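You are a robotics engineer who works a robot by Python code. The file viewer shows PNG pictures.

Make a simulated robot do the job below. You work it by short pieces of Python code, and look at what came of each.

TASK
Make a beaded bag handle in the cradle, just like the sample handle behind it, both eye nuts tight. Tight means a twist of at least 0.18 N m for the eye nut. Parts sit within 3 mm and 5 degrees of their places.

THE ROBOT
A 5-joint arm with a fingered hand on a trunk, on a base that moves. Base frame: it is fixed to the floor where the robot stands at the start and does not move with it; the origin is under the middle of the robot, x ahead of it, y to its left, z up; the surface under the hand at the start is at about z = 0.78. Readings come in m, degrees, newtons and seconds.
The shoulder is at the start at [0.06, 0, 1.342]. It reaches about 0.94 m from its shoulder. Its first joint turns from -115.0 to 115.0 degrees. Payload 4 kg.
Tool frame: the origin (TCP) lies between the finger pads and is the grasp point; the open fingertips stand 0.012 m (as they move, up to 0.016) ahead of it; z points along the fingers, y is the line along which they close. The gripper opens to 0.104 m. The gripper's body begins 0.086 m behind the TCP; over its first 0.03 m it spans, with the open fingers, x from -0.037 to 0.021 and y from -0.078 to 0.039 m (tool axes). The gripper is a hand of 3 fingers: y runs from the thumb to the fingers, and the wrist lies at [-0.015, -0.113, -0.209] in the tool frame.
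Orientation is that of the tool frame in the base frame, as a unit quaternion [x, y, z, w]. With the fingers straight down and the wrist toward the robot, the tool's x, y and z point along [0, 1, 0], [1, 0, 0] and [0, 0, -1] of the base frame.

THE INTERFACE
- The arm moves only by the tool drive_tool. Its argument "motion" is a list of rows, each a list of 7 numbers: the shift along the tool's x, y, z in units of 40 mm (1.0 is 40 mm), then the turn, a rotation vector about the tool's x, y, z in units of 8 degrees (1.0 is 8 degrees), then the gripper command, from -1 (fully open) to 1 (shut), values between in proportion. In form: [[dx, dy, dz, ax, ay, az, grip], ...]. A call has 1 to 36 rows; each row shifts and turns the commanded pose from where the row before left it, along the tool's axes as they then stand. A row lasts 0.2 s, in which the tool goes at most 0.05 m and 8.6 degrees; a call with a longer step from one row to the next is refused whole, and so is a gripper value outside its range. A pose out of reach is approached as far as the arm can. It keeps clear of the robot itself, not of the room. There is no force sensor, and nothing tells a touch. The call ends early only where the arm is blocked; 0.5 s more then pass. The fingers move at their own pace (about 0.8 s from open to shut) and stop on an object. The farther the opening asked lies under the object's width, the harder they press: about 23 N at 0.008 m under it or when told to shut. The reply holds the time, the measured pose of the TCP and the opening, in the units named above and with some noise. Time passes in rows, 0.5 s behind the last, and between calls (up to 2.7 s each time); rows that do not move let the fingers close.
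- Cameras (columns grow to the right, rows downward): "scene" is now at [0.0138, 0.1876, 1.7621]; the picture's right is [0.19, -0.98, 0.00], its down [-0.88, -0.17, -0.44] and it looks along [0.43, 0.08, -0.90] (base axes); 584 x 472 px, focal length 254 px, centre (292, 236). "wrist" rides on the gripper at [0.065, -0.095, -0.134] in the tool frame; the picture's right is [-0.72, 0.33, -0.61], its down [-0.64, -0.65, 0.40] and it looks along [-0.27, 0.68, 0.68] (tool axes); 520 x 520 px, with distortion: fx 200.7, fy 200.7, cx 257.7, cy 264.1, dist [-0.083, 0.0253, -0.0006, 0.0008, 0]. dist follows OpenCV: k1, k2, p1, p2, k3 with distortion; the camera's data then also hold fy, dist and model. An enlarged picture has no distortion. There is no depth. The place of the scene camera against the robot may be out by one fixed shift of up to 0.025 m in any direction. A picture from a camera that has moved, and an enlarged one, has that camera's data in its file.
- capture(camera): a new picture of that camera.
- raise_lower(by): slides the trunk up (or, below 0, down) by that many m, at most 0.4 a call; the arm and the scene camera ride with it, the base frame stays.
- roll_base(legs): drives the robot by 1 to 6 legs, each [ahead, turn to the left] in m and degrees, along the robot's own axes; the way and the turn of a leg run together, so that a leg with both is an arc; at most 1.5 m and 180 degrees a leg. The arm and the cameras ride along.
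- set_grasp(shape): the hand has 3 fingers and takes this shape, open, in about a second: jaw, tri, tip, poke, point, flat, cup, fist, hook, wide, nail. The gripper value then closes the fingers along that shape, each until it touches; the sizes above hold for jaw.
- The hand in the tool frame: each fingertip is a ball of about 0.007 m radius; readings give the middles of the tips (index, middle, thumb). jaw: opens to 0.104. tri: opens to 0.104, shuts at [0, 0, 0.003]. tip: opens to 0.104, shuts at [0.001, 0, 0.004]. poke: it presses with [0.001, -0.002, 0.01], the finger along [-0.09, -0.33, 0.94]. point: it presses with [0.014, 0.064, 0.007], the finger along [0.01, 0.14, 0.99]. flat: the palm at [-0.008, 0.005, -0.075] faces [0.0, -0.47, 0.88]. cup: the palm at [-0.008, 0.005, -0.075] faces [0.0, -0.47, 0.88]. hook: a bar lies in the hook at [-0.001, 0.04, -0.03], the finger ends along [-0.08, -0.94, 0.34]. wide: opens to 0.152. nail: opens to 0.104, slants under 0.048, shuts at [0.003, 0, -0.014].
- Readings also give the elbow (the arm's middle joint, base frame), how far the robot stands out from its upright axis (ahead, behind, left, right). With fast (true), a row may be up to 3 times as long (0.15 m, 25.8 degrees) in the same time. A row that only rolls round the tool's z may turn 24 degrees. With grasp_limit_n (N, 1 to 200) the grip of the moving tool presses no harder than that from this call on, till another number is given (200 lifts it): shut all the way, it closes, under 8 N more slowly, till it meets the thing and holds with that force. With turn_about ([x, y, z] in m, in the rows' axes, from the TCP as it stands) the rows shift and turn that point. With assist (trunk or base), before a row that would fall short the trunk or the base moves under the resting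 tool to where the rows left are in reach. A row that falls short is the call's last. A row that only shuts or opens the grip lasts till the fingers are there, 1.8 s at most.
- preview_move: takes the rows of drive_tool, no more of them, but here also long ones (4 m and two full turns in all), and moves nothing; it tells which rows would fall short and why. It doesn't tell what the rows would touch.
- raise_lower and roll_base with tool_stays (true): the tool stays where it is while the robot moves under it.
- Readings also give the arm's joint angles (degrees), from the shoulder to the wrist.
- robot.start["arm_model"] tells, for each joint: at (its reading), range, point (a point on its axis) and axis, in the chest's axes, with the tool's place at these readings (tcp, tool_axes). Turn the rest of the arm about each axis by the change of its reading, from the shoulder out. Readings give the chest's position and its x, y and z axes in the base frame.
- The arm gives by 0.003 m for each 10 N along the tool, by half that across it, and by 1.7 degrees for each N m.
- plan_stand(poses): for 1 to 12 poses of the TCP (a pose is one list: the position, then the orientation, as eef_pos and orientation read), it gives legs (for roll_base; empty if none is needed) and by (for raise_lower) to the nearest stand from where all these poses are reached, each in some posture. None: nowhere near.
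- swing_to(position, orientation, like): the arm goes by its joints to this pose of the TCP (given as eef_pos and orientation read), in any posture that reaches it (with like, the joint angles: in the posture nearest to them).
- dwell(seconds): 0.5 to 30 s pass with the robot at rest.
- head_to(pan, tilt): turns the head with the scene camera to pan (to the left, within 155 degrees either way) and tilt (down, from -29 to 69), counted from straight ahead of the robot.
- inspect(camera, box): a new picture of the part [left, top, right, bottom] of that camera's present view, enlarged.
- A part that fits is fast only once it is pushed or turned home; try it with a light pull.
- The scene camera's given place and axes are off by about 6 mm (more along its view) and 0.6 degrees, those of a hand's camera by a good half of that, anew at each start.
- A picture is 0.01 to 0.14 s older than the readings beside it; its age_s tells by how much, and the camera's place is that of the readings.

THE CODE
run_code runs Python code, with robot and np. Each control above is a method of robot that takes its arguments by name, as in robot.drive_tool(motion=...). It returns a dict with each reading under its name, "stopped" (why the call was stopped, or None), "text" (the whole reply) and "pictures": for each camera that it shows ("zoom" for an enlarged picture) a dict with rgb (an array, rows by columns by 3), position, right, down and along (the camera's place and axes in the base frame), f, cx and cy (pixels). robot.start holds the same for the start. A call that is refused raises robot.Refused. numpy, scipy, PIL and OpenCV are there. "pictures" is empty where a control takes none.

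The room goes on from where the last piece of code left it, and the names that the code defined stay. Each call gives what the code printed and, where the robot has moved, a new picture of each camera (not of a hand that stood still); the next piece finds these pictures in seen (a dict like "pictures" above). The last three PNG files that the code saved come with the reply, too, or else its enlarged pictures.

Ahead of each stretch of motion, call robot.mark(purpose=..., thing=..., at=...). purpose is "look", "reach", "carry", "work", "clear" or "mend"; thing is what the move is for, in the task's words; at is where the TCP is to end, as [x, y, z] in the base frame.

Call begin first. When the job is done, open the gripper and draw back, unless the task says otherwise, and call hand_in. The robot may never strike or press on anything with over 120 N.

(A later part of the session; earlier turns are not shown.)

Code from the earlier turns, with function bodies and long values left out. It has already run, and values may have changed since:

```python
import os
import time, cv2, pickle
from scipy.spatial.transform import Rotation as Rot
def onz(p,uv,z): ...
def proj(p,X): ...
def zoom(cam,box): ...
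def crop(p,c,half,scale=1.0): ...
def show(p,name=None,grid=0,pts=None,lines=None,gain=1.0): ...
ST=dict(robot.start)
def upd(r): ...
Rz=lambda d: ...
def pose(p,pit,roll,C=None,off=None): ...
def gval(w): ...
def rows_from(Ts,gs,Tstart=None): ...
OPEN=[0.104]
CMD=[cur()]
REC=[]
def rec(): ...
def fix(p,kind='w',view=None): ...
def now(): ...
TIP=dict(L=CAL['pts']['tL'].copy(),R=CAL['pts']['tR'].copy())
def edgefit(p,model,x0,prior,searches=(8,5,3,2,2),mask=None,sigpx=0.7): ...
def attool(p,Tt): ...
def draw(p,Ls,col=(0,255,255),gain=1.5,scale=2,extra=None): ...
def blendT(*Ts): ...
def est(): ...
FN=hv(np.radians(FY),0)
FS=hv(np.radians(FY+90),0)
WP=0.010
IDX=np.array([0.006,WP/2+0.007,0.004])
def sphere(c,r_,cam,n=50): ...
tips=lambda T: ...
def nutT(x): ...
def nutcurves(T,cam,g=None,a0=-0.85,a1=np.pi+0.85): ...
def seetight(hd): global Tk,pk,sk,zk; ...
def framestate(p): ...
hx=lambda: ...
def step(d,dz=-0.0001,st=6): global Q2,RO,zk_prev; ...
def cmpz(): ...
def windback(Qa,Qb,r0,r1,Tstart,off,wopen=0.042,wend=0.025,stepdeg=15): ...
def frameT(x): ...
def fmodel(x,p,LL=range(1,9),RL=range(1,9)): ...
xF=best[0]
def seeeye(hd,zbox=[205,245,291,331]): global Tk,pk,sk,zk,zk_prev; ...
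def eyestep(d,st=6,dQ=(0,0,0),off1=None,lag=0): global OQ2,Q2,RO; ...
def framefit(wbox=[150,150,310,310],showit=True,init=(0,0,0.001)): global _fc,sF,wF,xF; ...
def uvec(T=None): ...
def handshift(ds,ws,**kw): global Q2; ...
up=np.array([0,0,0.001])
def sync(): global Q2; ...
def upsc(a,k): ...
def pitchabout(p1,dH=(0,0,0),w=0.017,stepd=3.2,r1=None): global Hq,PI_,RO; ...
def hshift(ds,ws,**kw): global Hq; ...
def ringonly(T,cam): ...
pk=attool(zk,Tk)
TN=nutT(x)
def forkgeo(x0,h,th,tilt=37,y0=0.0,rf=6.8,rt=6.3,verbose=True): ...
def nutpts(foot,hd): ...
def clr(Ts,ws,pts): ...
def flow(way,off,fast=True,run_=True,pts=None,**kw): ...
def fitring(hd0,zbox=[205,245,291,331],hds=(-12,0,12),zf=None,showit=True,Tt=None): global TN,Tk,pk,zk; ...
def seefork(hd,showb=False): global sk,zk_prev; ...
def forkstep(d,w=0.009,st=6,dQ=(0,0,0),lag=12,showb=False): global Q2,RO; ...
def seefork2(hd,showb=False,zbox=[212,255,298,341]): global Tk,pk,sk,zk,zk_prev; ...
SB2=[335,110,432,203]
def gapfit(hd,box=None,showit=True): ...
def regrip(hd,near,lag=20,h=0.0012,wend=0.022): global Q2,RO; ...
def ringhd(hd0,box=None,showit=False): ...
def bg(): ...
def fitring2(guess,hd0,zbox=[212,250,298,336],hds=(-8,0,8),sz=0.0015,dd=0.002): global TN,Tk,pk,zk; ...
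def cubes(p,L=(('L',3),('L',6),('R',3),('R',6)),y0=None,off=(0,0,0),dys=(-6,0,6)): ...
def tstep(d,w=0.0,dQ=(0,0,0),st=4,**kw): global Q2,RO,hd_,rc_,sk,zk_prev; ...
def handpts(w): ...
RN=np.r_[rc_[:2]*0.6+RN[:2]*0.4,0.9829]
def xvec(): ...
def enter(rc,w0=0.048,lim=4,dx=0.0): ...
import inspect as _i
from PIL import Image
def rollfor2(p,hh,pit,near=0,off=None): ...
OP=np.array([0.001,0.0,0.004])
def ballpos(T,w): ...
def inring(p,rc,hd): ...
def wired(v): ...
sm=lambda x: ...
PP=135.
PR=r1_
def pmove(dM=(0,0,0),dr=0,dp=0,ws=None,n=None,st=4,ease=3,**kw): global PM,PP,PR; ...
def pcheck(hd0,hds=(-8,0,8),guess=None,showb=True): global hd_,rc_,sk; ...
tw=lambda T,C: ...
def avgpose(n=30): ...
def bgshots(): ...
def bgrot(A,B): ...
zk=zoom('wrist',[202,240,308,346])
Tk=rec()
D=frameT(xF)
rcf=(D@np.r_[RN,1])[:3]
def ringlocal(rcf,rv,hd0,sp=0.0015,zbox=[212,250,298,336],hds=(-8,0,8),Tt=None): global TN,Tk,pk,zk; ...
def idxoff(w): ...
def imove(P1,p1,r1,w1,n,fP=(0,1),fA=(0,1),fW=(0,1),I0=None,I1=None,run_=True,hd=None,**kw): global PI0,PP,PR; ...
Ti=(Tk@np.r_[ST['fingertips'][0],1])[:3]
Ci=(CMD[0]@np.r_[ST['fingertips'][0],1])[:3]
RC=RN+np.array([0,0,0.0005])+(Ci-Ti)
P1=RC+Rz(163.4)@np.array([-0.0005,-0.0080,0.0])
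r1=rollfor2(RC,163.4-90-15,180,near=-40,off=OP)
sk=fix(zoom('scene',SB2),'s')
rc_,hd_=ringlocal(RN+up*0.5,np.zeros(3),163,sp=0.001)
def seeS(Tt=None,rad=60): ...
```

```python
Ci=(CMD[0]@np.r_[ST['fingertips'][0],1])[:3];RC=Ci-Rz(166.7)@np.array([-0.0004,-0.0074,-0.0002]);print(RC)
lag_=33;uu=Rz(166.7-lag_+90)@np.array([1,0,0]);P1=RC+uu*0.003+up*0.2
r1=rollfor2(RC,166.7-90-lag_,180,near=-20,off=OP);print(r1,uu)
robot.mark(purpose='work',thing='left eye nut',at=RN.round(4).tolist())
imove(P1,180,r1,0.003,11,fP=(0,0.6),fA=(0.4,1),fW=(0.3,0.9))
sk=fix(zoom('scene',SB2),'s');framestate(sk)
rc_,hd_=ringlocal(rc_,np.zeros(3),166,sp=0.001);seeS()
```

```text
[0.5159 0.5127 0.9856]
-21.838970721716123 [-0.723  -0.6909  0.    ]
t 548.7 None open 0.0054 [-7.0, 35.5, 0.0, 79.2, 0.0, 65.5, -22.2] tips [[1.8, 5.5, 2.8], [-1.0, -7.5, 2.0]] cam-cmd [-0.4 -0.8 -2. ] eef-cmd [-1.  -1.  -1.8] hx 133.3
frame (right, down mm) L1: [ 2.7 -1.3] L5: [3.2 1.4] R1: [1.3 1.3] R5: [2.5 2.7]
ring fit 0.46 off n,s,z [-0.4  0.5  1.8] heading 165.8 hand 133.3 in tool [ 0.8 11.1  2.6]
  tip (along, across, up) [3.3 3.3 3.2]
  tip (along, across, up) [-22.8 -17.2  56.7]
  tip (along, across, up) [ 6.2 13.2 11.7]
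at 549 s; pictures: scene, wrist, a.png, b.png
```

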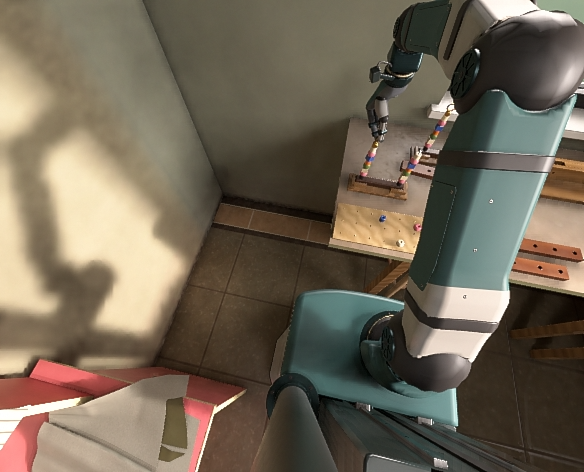

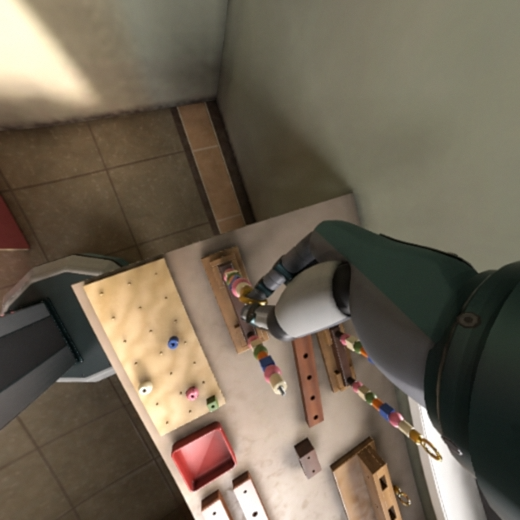

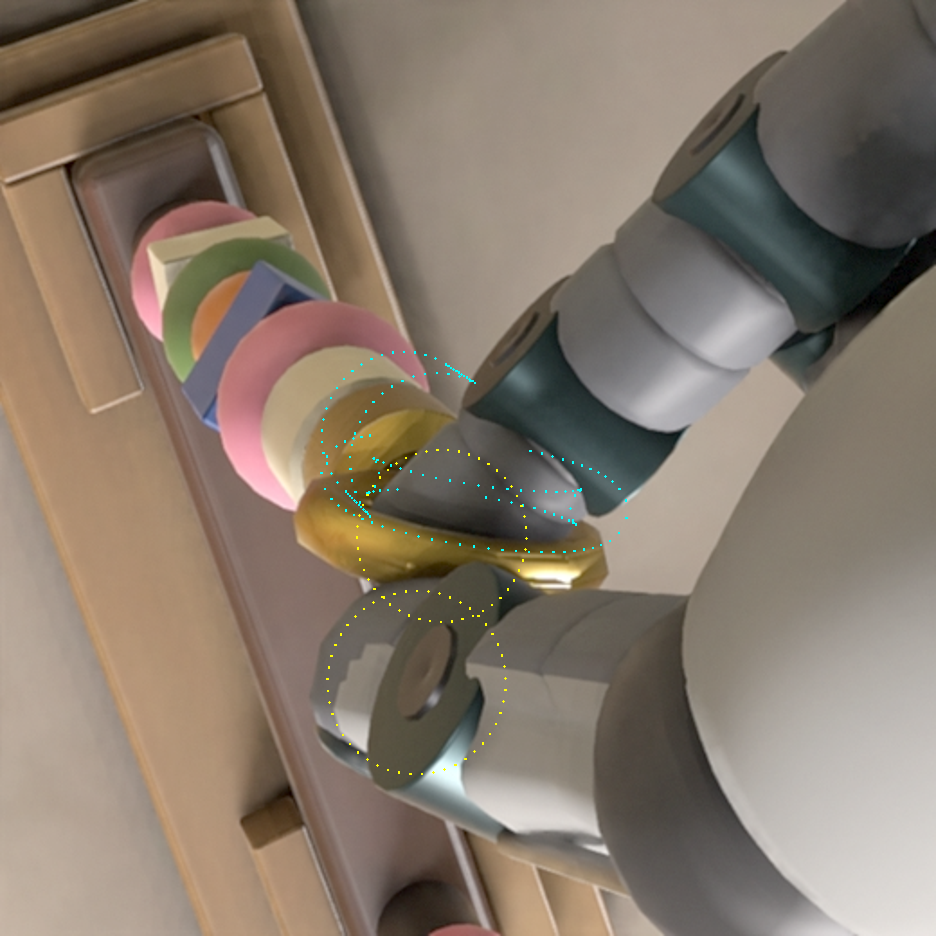

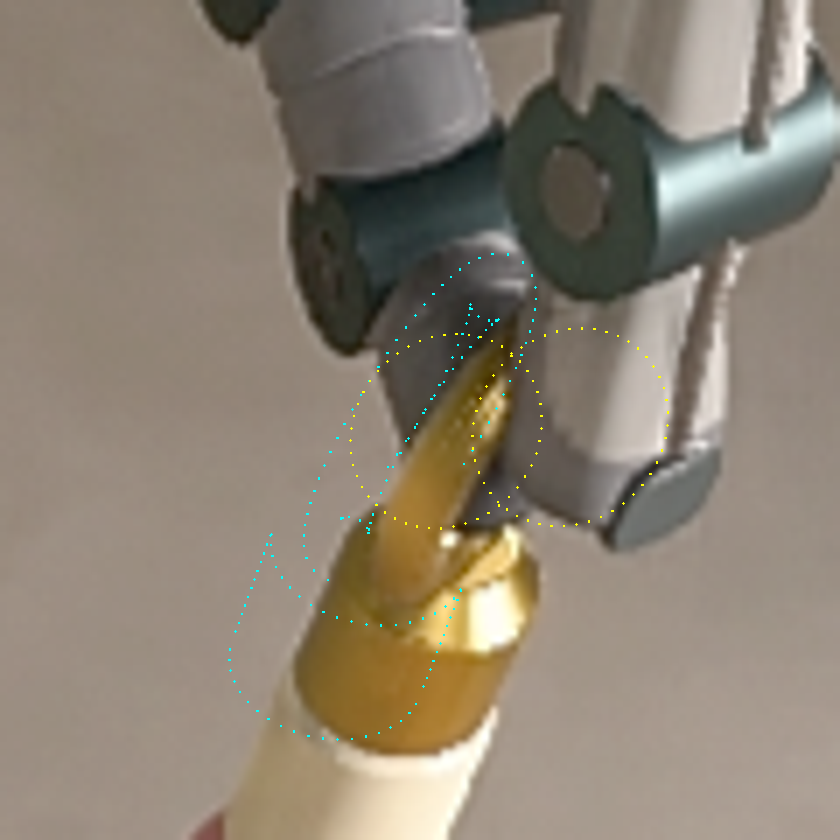

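```python
def state(hd0,wbox=None,hds=(-8,0,8),init=(0,0,0.001)):
    global rc_,hd_,sk
    if wbox is None:
        p=fix(robot.capture(camera='wrist')['pictures']['wrist'],'w');P_=proj(p,np.array([TIP['L'],TIP['R'],np.r_[TIP['L'][:2],0.79],np.r_[TIP['R'][:2],0.79]]));c=(P_.min(0)+P_.max(0))/2;h=max(70,(P_.max(0)-P_.min(0)).max()/2+22)
        wbox=[int(max(0,c[0]-h)),int(max(0,c[1]-h)),int(min(520,c[0]+h)),int(min(520,c[1]+h))]
    framefit(wbox=wbox,showit=False,init=init);rcf=(frameT(xF)@np.r_[RN+up*0.5,1])[:3];sk=fix(zoom('scene',SB2),'s');framestate(sk)
    rc_,hd_=ringlocal(rcf,xF[3:],hd0,sp=0.0012,hds=hds);seeS()
state(165)
```

```text
[0.78 0.4 ] rot n,s,z [ 1.29  0.12 -0.66] tipL [ 1.  -4.2  0. ] footL [ 0.6 -0.3  0.1] footR [-0.8 -0.2 -2.7]
frame (right, down mm) L1: [ 2.6 -1.2] L5: [3.2 1.4] R1: [1.3 1.2] R5: [2.6 2.7]
ring fit 0.45 off n,s,z [ 0.6 -2.6  0. ] heading 165.5 hand 133.3 in tool [-2.3 11.6  4.4]
  tip (along, across, up) [5.6 1.1 4.9]
  tip (along, across, up) [-19.4 -20.3  58.6]
  tip (along, across, up) [ 8.6 10.8 13.4]
at 549 s; pictures: a.png, b.png
```

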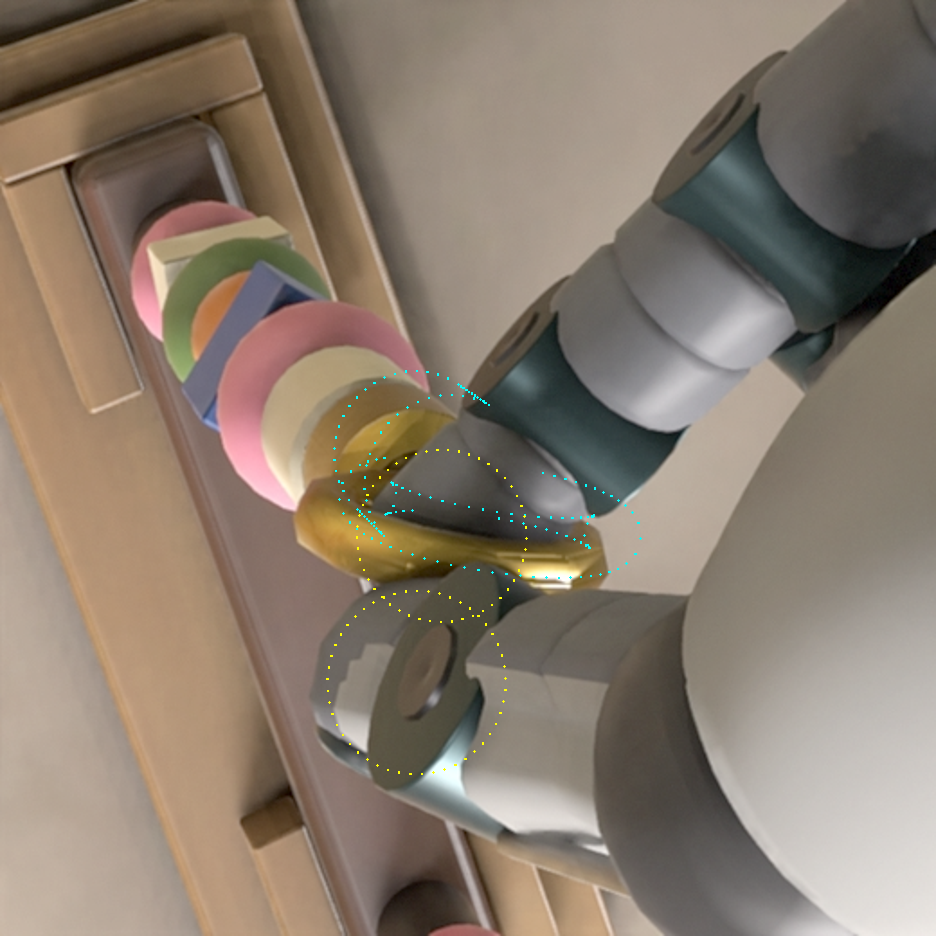

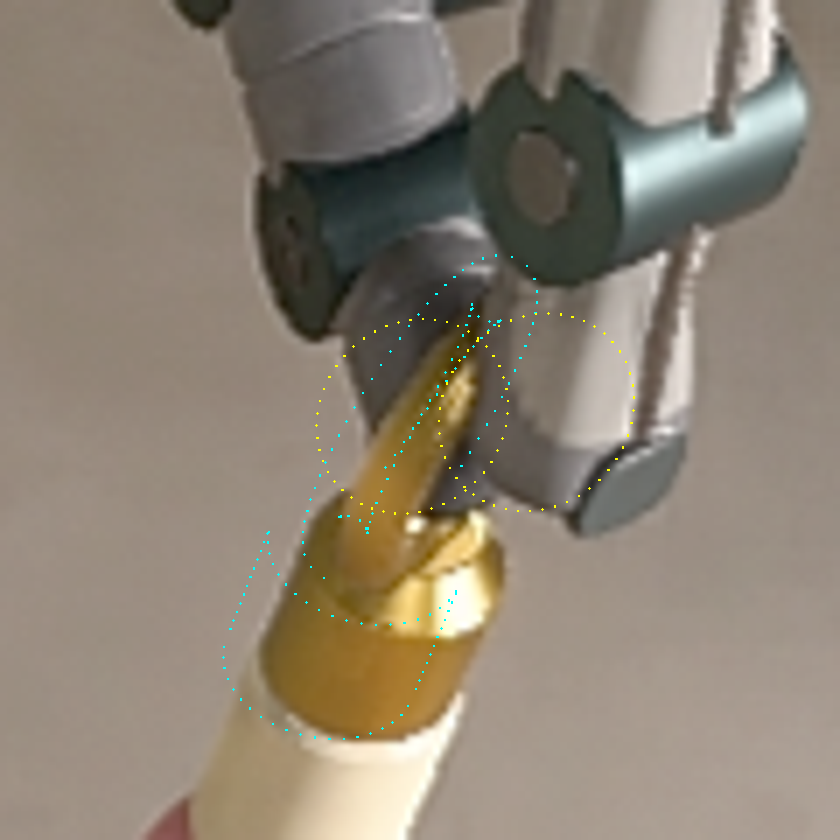

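```python
def twz():
    R_=REC[-1];v=[float(tw(R_[k],R_['cmd'])[2].round(2)) for k in('cam','eef','fk')];print('lag about z (cam, eef, joints)',v,'mean',round(np.mean(v),2),'roll cmd-read',round(PR-ST['joint angles'][-1],2));return np.mean(v)
def bar(d,dP=(0,0,0),st=2.5,w=None,**kw):
    I=np.array(ST['fingertips'][0]);P=(CMD[0]@np.r_[I,1])[:3];n=int(np.ceil(abs(d)/st))+2
    return imove(P+np.array(dP,float),180,PR+d,OPEN[0] if w is None else w,n,I0=I,I1=I,**kw)
twz()
def look2(zbox=[212,250,298,336]):
    global sk,zk
    sk=fix(zoom('scene',SB2),'s');framestate(sk);zk=zoom('wrist',zbox)
    a=np.array(Image.fromarray(zk['rgb']).resize((760,760),Image.LANCZOS));p=crop(sk,proj(sk,RN-up*6),62);b=np.array(Image.fromarray(p['rgb']).resize((760,760),Image.LANCZOS))
    show(np.hstack([a,b]),'a',gain=1.5)
bar(10,FN*0.002+FS*0.0025-up*1.5);twz();look2()
```

```text
lag about z (cam, eef, joints) [0.24, 0.24, 0.24] mean 0.24 roll cmd-read 0.36
t 550.4 None open 0.0043 [-6.5, 35.8, 0.0, 78.9, 0.0, 65.5, -12.2] tips [[1.8, 6.3, 3.2], [-0.6, -6.0, 2.2]] cam-cmd [ 1.5 -1.9 -1.2] eef-cmd [-1.4 -3.1 -0.9] hx 122.8
lag about z (cam, eef, joints) [0.16, 0.1, 0.18] mean 0.15 roll cmd-read 0.36
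frame (right, down mm) L1: [ 1.  -0.1] L5: [1.7 0.7] R1: [0.8 0.7] R5: [1.2 1.3]
at 550 s; pictures: scene, wrist, a.png
```

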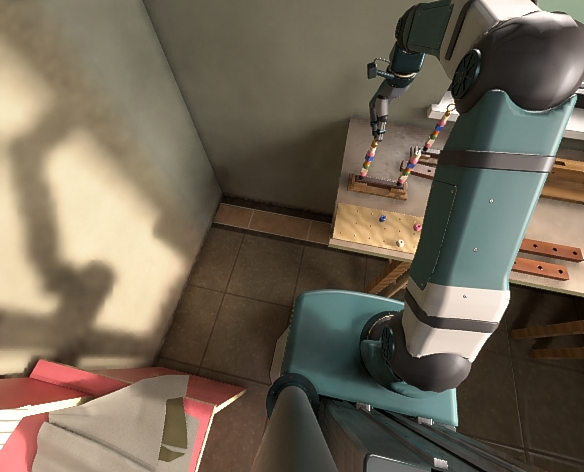

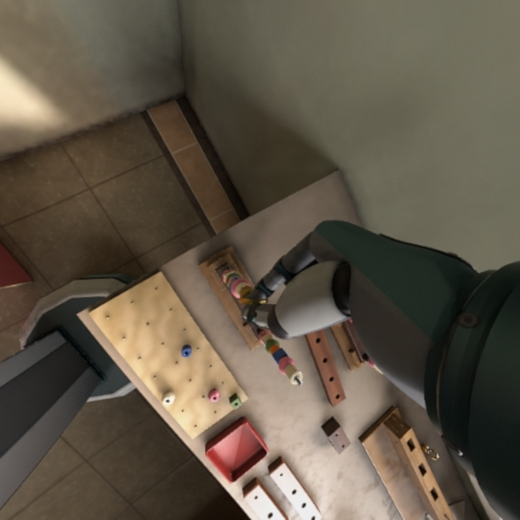

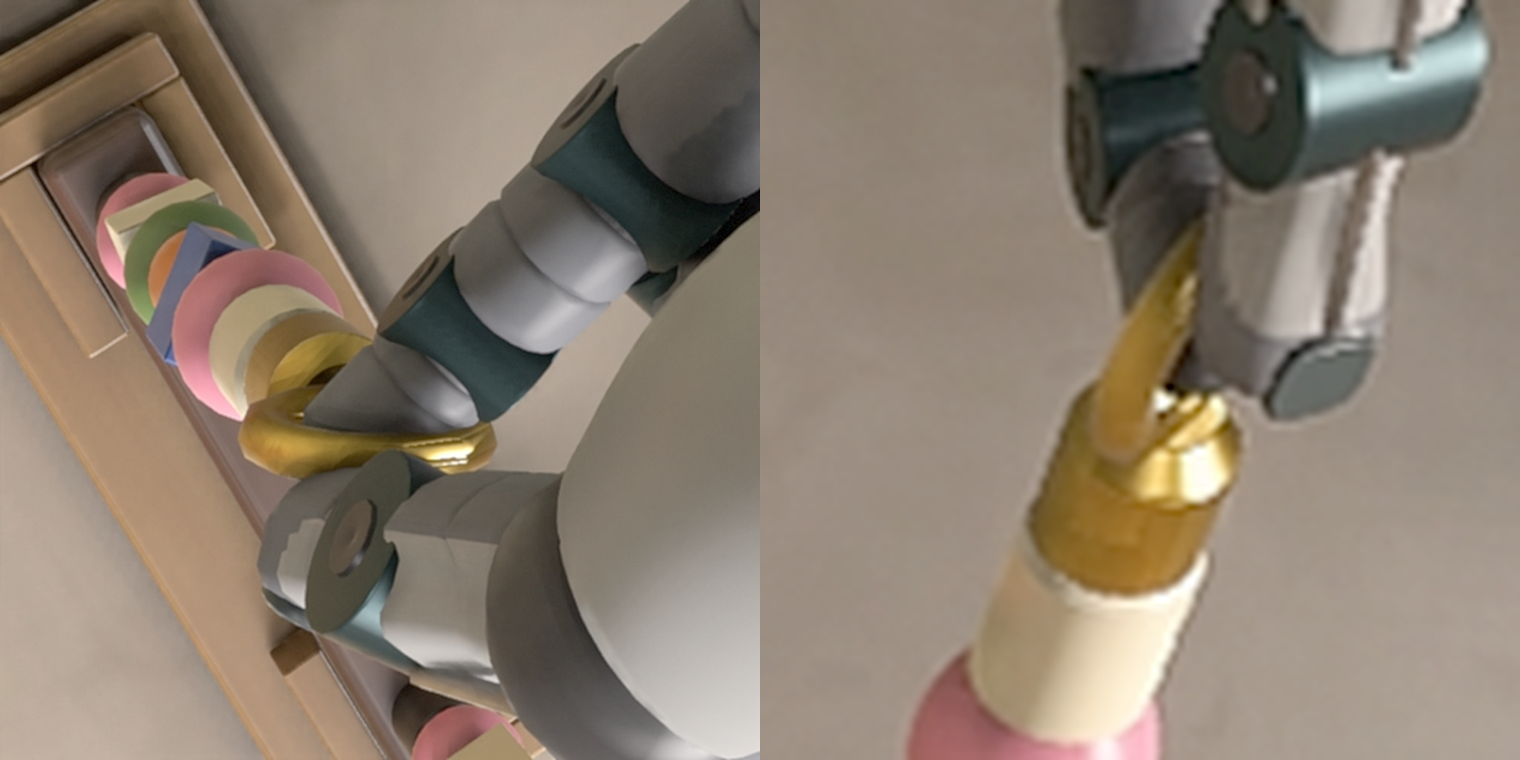

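```python
bar(10);twz();look2()
```

```text
t 552.2 None open 0.006 [-5.9, 35.3, 0.0, 79.7, 0.0, 65.1, -2.4] tips [[1.8, 6.3, 3.2], [0.2, -7.2, 1.7]] cam-cmd [ 1.7 -2.4 -1.4] eef-cmd [-1.5 -3.5 -1. ] hx 112.2
lag about z (cam, eef, joints) [0.38, 0.23, 0.41] mean 0.34 roll cmd-read 0.56
frame (right, down mm) L1: [ 1.3 -0.6] L5: [1.2 0.8] R1: [0.7 0.7] R5: [0.9 1.2]
at 552 s; pictures: scene, wrist, a.png
```

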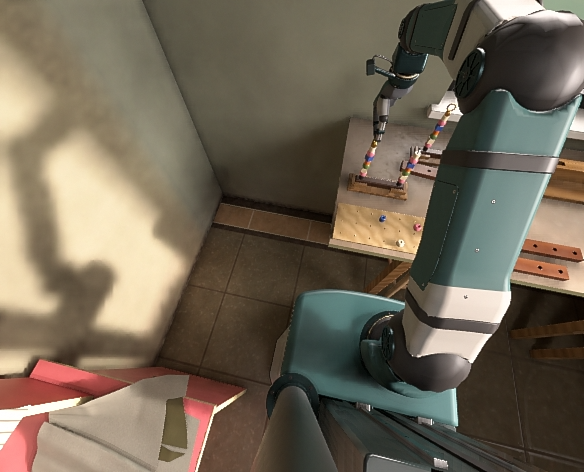

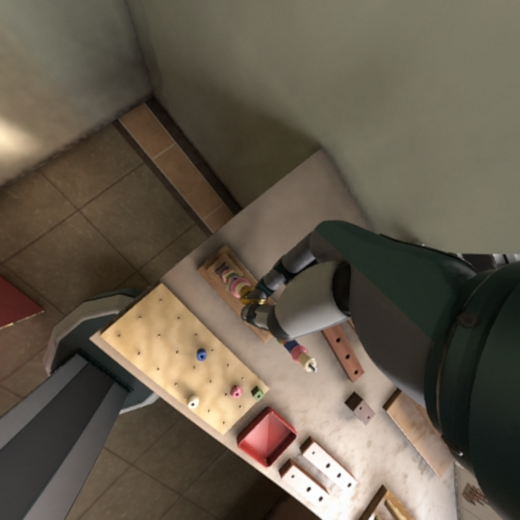

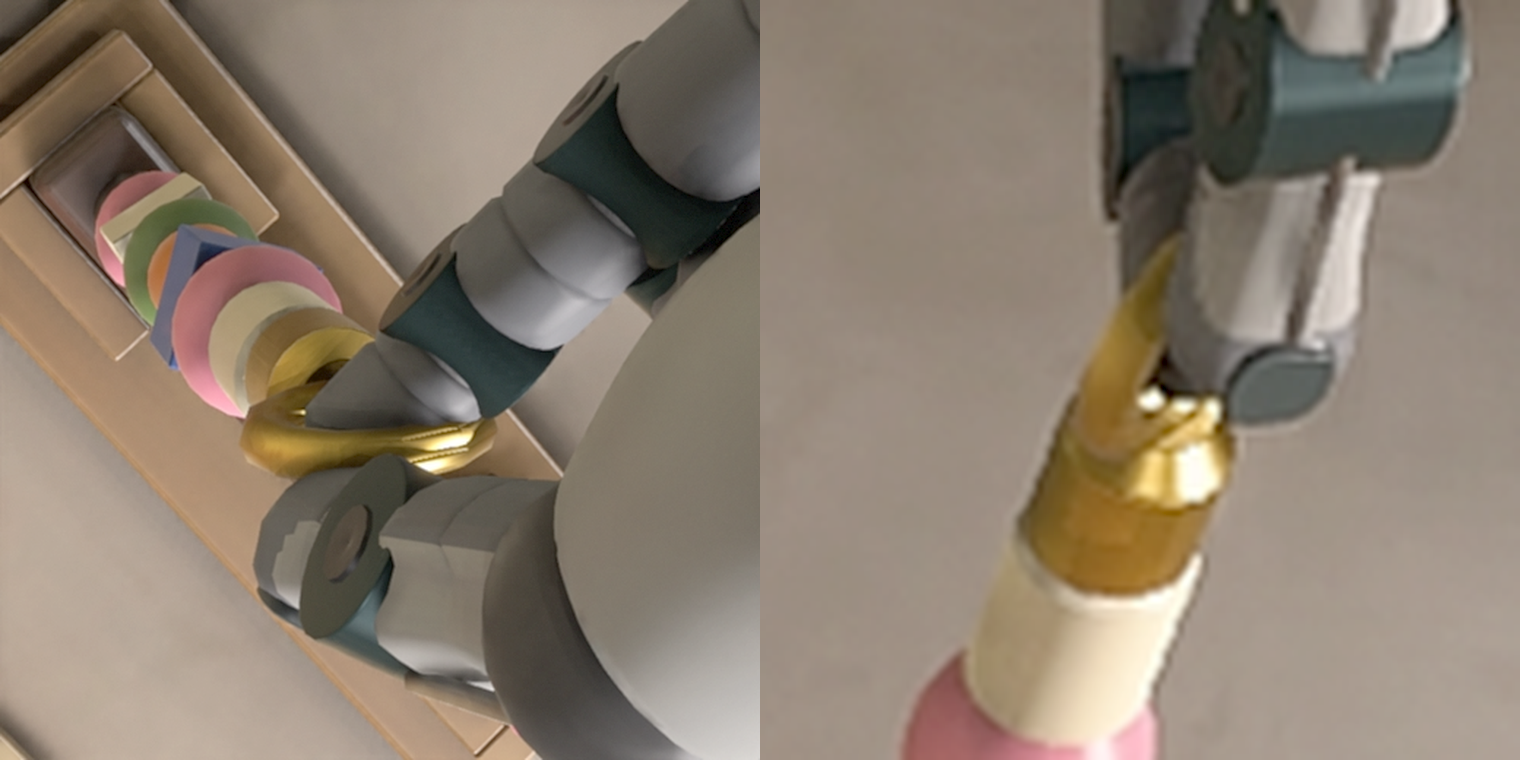

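```python
zk1=zk
rc_,hd_=ringlocal(RN+up*0.5,np.zeros(3),158,sp=0.002);a1=np.array(Image.open('a.png'));print(cubes(sk,L=(('L',3),('L',6)),y0=(0,-38)))
bar(10);twz();look2();a2=np.array(Image.open('a.png'))
rc_,hd_=ringlocal(rc_,np.zeros(3),hd_-7,sp=0.002);print(cubes(sk,L=(('L',3),('L',6)),y0=(-3,-45)))
show(np.hstack([a1,np.array(Image.open('a.png'))]),'c');show(a2,'a')
```

```text
ring fit 0.53 off n,s,z [ 0.4 -1.3 -1.5] heading 151.5 hand 112.2 in tool [-0.1 10.3  6. ]
  tip (along, across, up) [ 2.4 -0.   4.6]
  tip (along, across, up) [-24.1 -17.6  59.1]
  tip (along, across, up) [ 7.5  8.7 13.9]
 L 3 fit 0.8 off [ 0.8 -1.4  0.8] yaw 6.5
 L 6 fit 0.93 off [ 0.5 -1.2 -0.5] yaw -40.7
[np.float64(6.489208561807859), np.float64(-40.67864846470297)]
t 553.9 None open 0.0068 [-5.3, 34.9, 0.0, 80.5, 0.0, 64.8, 7.6] tips [[1.0, 7.4, 2.7], [-0.5, -8.3, 1.6]] cam-cmd [ 2.1 -2.4 -1.4] eef-cmd [-1.4 -3.1 -2. ] hx 101.6
lag about z (cam, eef, joints) [0.41, 0.25, 0.38] mean 0.35 roll cmd-read 0.56
frame (right, down mm) L1: [0.8 0.2] L5: [1.3 0.9] R1: [0.7 0.8] R5: [1.  1.2]
ring fit 0.54 off n,s,z [-0.4 -0.9  0.5] heading 149.3 hand 101.6 in tool [0.6 8.4 4.8]
  tip (along, across, up) [-0.1 -0.6  2.3]
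  tip (along, across, up) [-26.5 -12.7  56.2]
  tip (along, across, up) [ 7.5  8.4 12.7]
 L 3 fit 0.89 off [ 0.8 -1.6  1. ] yaw 5.8
 L 6 fit 0.91 off [ 0.5 -1.3 -0.4] yaw -44.2
[np.float64(5.818119503721863), np.float64(-44.156840937848976)]
at 554 s; pictures: scene, wrist, c.png, a.png
```

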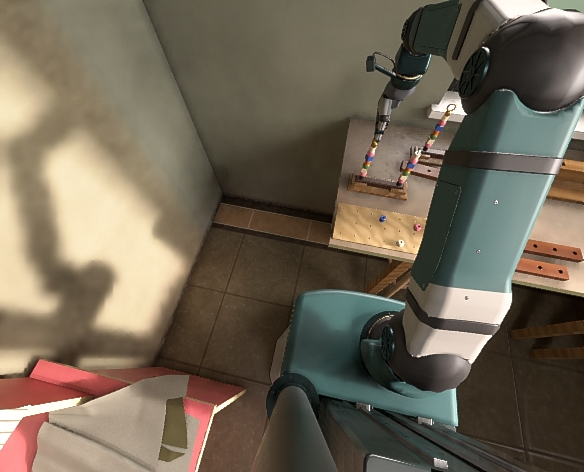

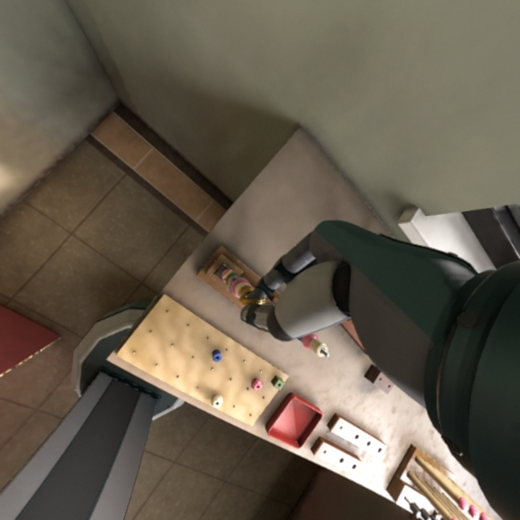

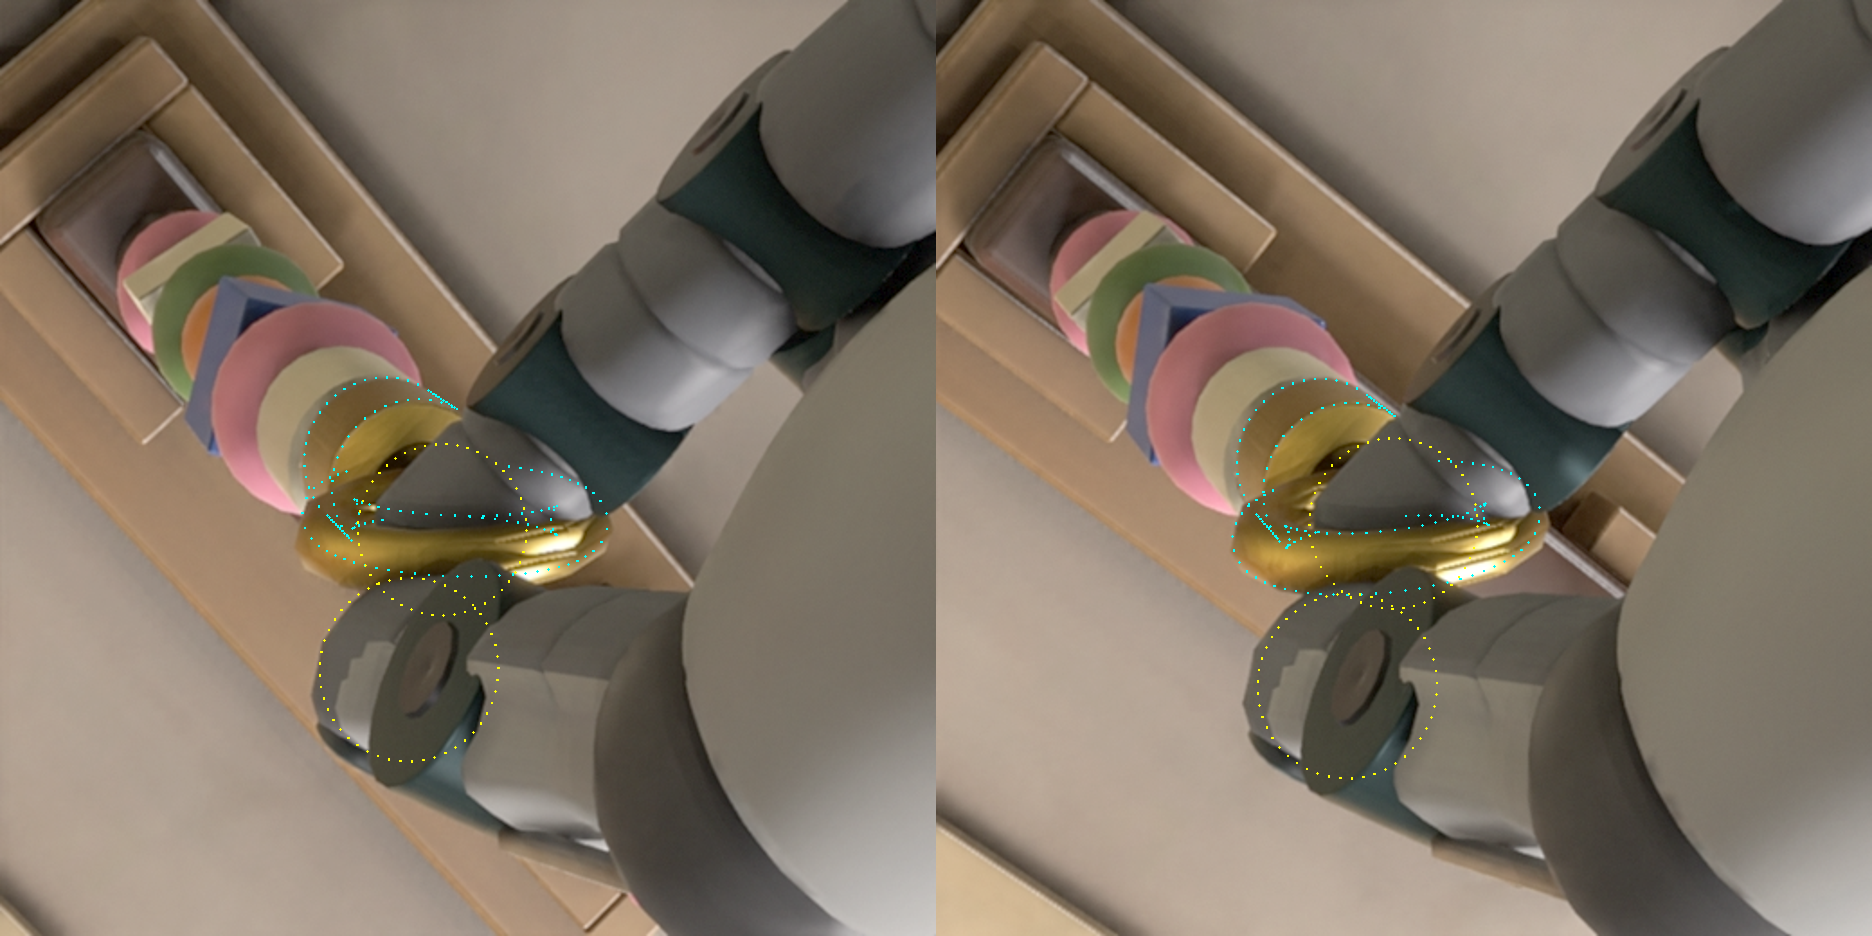

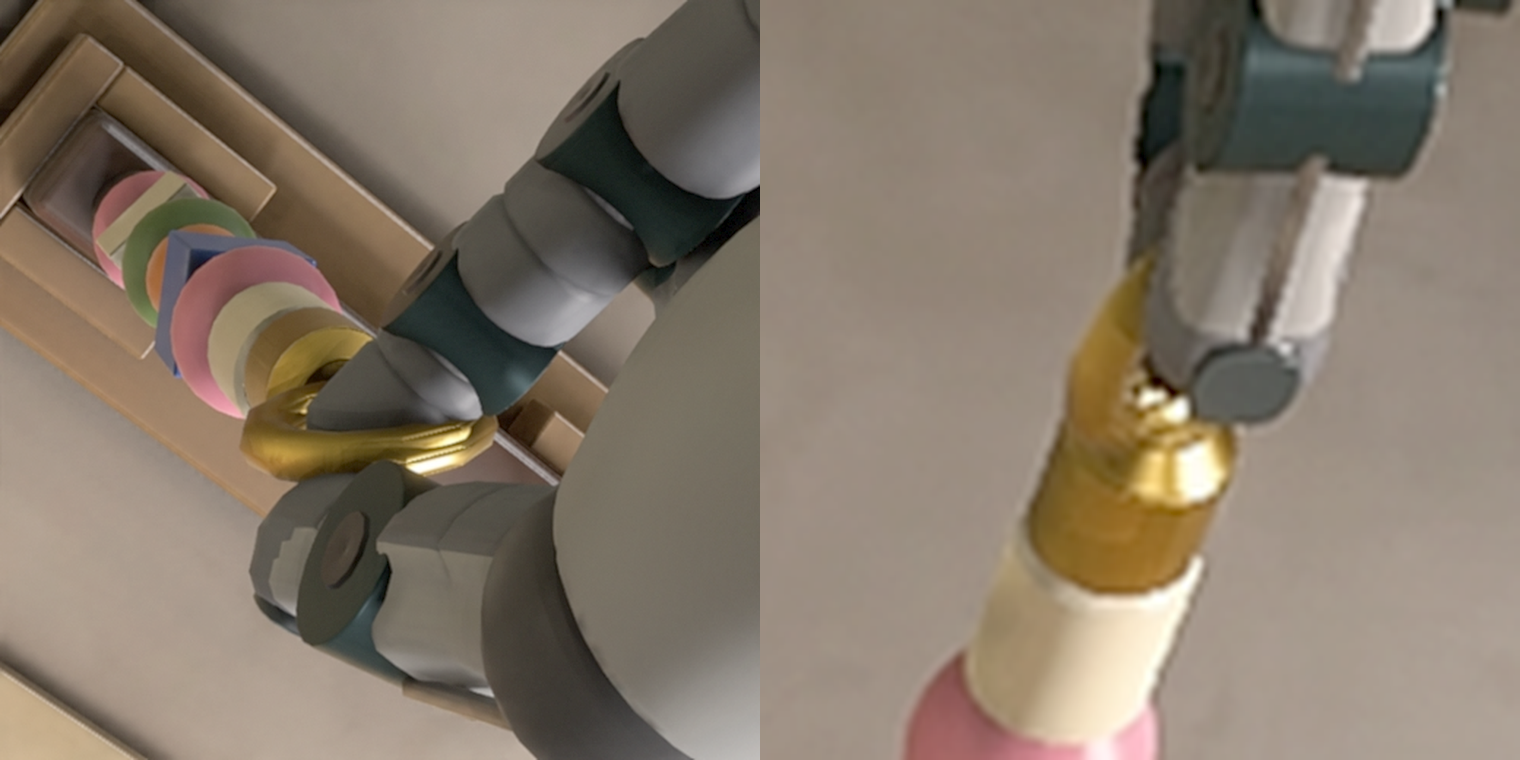

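```python
def bstep(d,dP=(0,0,0),follow=0.7,**kw):
    global rc_,hd_
    bar(d,dP,**kw);twz();look2();a2=np.array(Image.open('a.png'))
    rc_,hd_=ringlocal(rc_,np.zeros(3),hd_-d*follow,sp=0.002,hds=(-5,0,5));print('lag',round((hd_-hx())%180,1));os.replace('a.png','c.png');show(a2,'a')
import os
bstep(15)
```

```text
t 556.0 None open 0.0043 [-4.5, 33.6, 0.0, 82.5, 0.0, 63.8, 22.5] tips [[2.2, 7.8, 2.9], [-2.6, -9.4, 2.0]] cam-cmd [ 1.4 -1.5  0.1] eef-cmd [ 0.3 -3.1 -0.8] hx 85.9
lag about z (cam, eef, joints) [0.38, 0.53, 0.41] mean 0.44 roll cmd-read 0.66
frame (right, down mm) L1: [ 2.5 -0.9] L5: [2.6 0.9] R1: [1.7 1. ] R5: [2.2 1.6]
ring fit 0.57 off n,s,z [-1.5 -0.8  3.2] heading 144.6 hand 85.9 in tool [-0.3  6.9  3.8]
  tip (along, across, up) [ 0.3 -2.8  0.2]
  tip (along, across, up) [-29.2  -9.5  54.9]
  tip (along, across, up) [ 9.   8.2 11.3]
lag 58.7
at 556 s; pictures: scene, wrist, c.png, a.png
```

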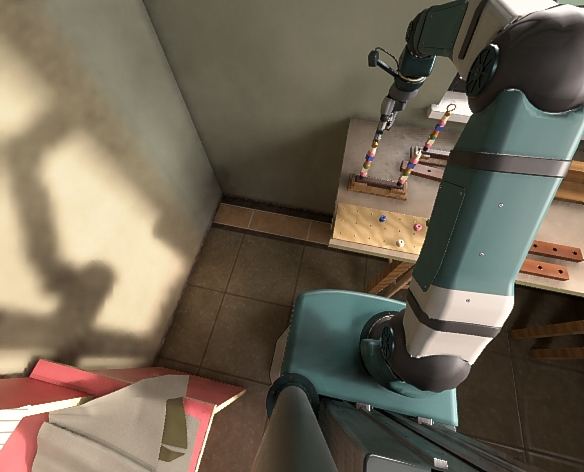

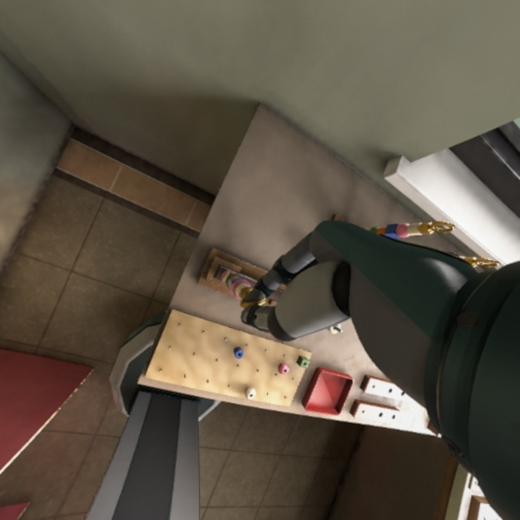

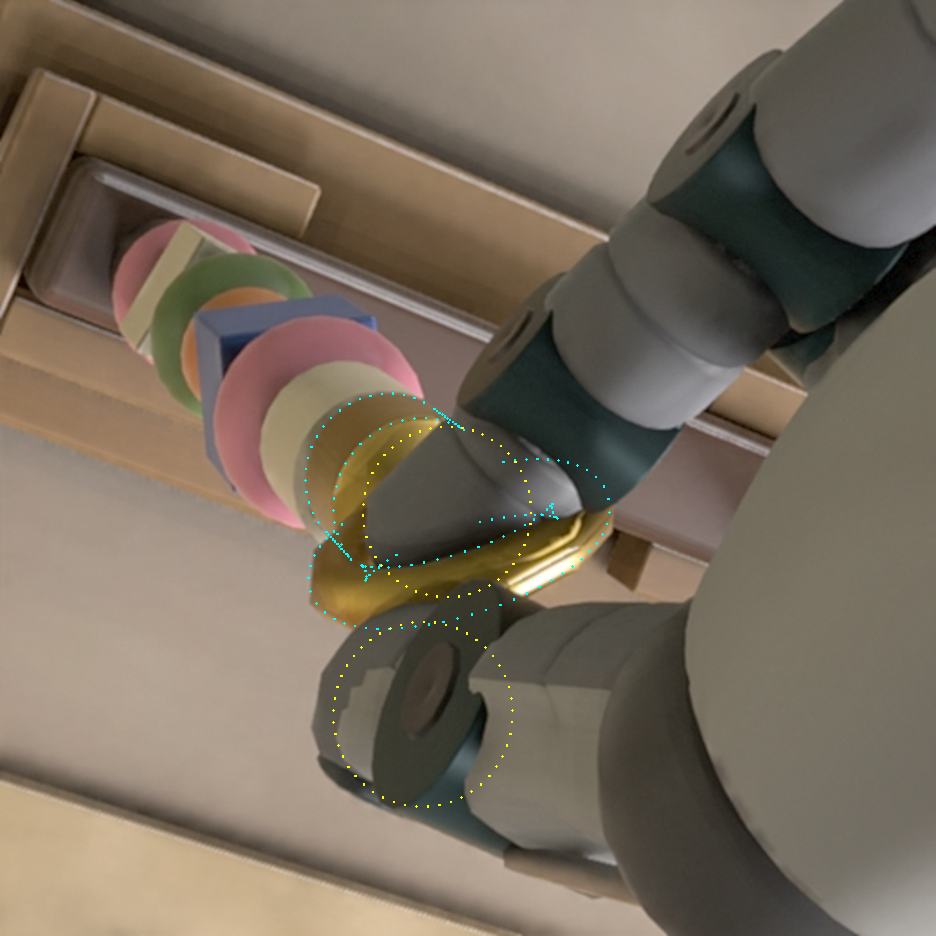

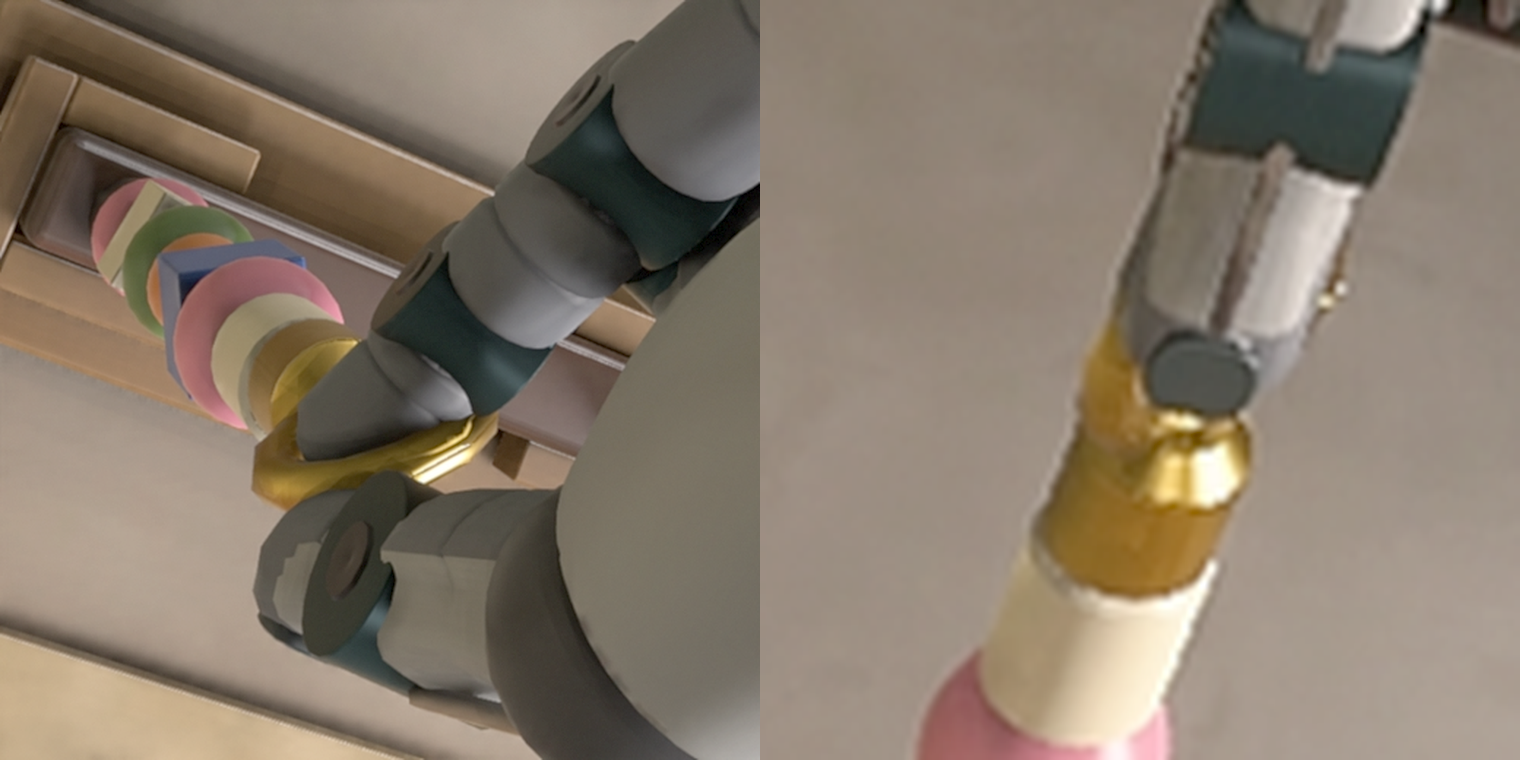

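```python
BGB=[[30,215,140,325],[215,410,325,520],[150,325,240,415],[305,365,395,455],[385,130,470,215],[215,85,300,170]]
BG=[bgshots()]
r=upd(robot.drive_tool(motion=[[0,0,0,0,0,0,gval(w)] for w in (0.009,0.012,0.013)]));OPEN[0]=0.013;Tk=rec()
print(r['t'],r['opening'],r['joint angles'],(np.array(r['fingertips'])*1e3).round(1).tolist());twz()
BG.append(bgshots())
def bgfit(A,B,depth):
    """small rotation and shift of the camera from the shifts of background patches"""
    rowsA=[];rhs=[];c0=A['p'][0]['position']
    for pa,pb,zpl in zip(A['p'],B['p'],depth):
        ga,gb=[cv2.GaussianBlur(cv2.cvtColor(p['rgb'],cv2.COLOR_RGB2GRAY).astype(np.float32),(0,0),1.5) for p in(pa,pb)]
        Wm=np.eye(2,3,dtype=np.float32)
        try: cc,Wm=cv2.findTransformECC(ga,gb,Wm,cv2.MOTION_EUCLIDEAN,(3,200,1e-7),None,1)
        except Exception: continue
        h,w=ga.shape;gx=cv2.Sobel(ga,cv2.CV_32F,1,0);gy=cv2.Sobel(ga,cv2.CV_32F,0,1);H=np.array([[(gx*gx).mean(),(gx*gy).mean()],[(gx*gy).mean(),(gy*gy).mean()]]);ev,V=np.linalg.eigh(H)
        g2=gx*gx+gy*gy;yy,xx=np.mgrid[:h,:w];c=np.array([(g2*xx).sum(),(g2*yy).sum()])/g2.sum();d=Wm[:,:2]@c+Wm[:,2]-c
        P=onz(pa,c,zpl);J_=[]
        for k in range(6):
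            e=np.zeros(6);e[k]=1e-4;q=dict(pa);R_=Rot.from_rotvec(e[:3]).as_matrix();q.update(position=np.array(pa['position'])+e[3:],right=R_@pa['right'],down=R_@pa['down'],along=R_@pa['along']);J_.append((proj(q,P)-proj(pa,P)).ravel()/1e-4)
        J_=np.array(J_).T;Wt=(V*np.sqrt(np.minimum(1,ev/ev.max()*3))).T;rowsA.append(Wt@J_);rhs.append(Wt@d);print('  cc',round(cc,4),'shift px',d.round(2))
    A_=np.vstack(rowsA+[np.c_[np.zeros((3,3)),np.eye(3)*0.2/0.002]]);b_=np.r_[np.concatenate(rhs),0,0,0];x=np.linalg.lstsq(A_,b_,rcond=None)[0]
    cov=np.linalg.inv(A_.T@A_)*0.2**2
    print('rot deg',np.degrees(x[:3]).round(3),'+-',np.degrees(np.sqrt(np.diag(cov))[:3]).round(3),'shift mm',(x[3:]*1e3).round(2),'resid px',np.abs(A_@x-b_).max().round(2),'=> torque',round(-np.degrees(x[2])/1.7,3));return x
xb=bgfit(BG[0],BG[1],[0,0,0.79,0.79,0.9,0.782])
look2()
```

```text
557.3 0.0104 [-4.6, 33.6, 0.0, 82.4, 0.0, 63.9, 23.1] [[2.4, 9.2, 3.1], [-7.6, -2.3, -58.0], [-1.1, -13.3, 3.2]]
lag about z (cam, eef, joints) [0.07, 0.1, -0.08] mean 0.03 roll cmd-read 0.06
  cc 0.9968 shift px [1.88 5.17]
  cc 0.9972 shift px [ 6.36 -4.31]
  cc 0.9981 shift px [7.75 0.22]
  cc 0.9909 shift px [ 5.44 -7.62]
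  cc 0.9996 shift px [-2.75 -7.66]
  cc 0.9983 shift px [-4.74 -0.1 ]
rot deg [ 0.005 -0.011 -0.475] +- [0.007 0.009 0.007] shift mm [0.27 0.83 0.54] resid px 0.27 => torque 0.279
frame (right, down mm) L1: [ 2.8 -0.7] L5: [3.4 0.4] R1: [1.4 1.4] R5: [2.8 1. ]
at 557 s; pictures: scene, wrist, a.png
```

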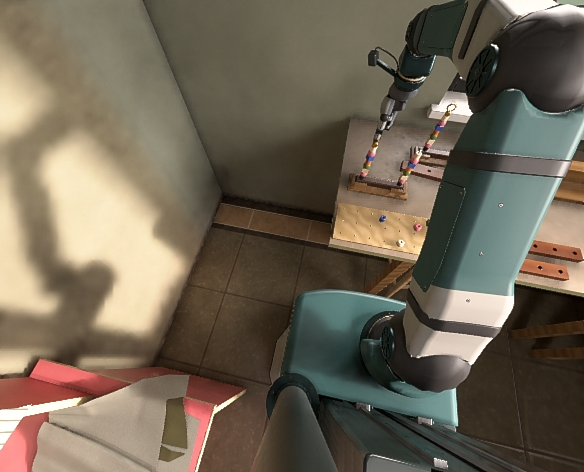

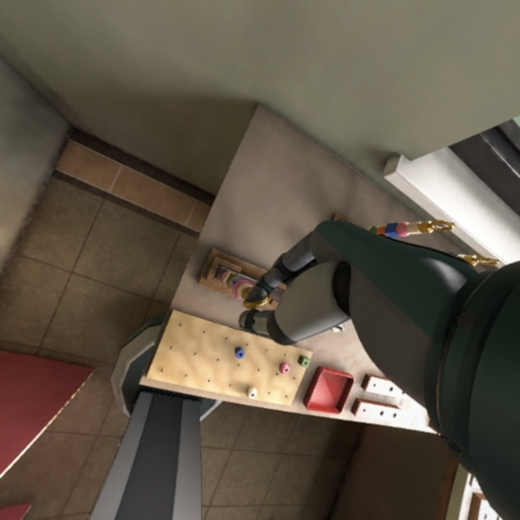

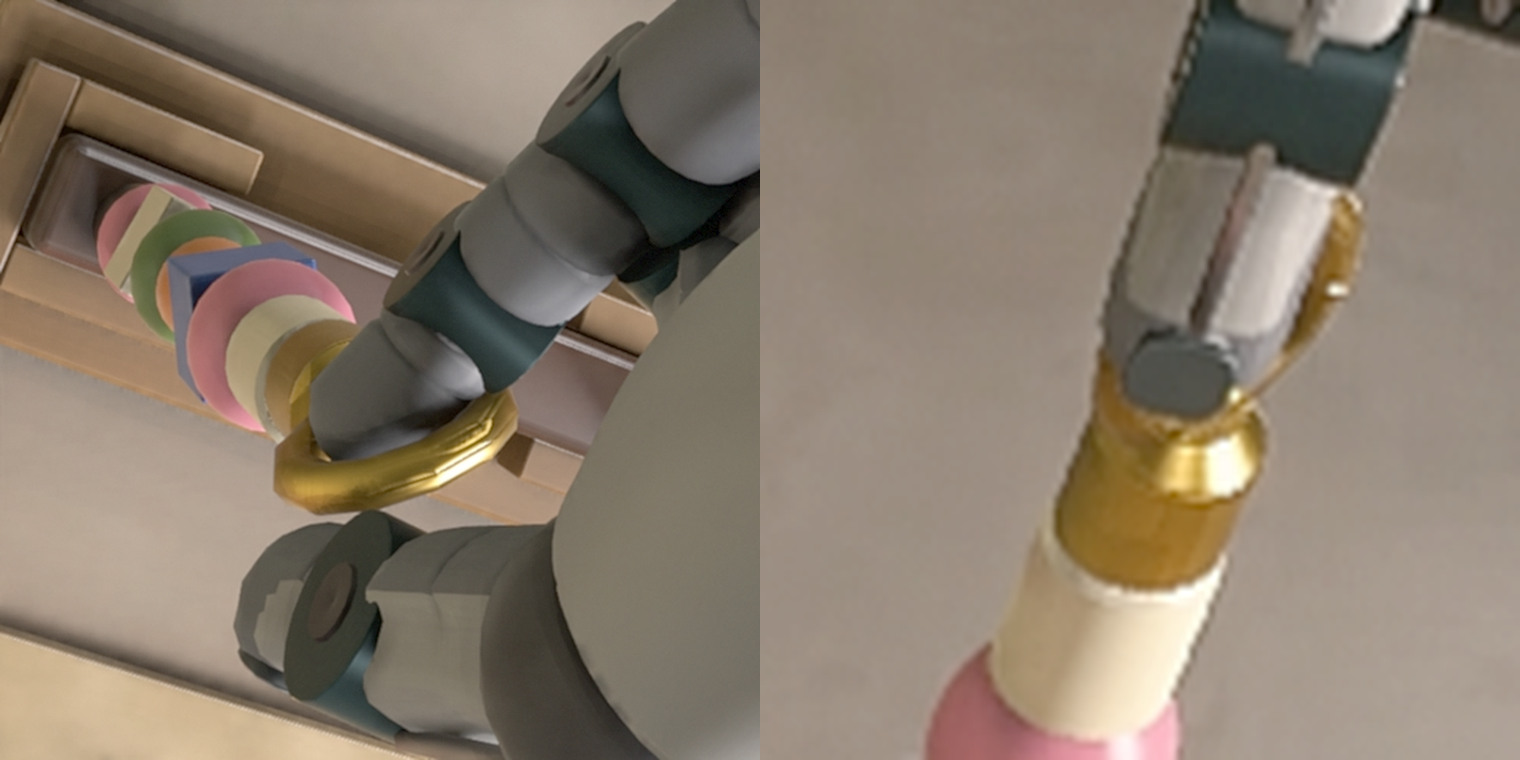

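```python
rc_,hd_=ringlocal(RN+up*2-FS*0.003,np.array([0.013,0.003,0]),145,sp=0.002,hds=(-5,0,5));seeS()
print(ST['fingertips'],(CMD[0]@np.r_[ST['fingertips'][0],1])[:3]-RC)
```

```text
ring fit 0.62 off n,s,z [-1.  -2.3  3.5] heading 144.1 hand 85.9 in tool [-1.8  7.4  2.3]
  tip (along, across, up) [ 1.4 -4.1 -1.7]
  tip (along, across, up) [-26.8 -10.5  54.2]
  tip (along, across, up) [15.   8.3 11.7]
[[0.0024, 0.0092, 0.0031], [-0.0076, -0.0023, -0.058], [-0.0011, -0.0133, 0.0032]] [ 0.0001  0.0008 -0.0004]
at 557 s; pictures: a.png, b.png
```

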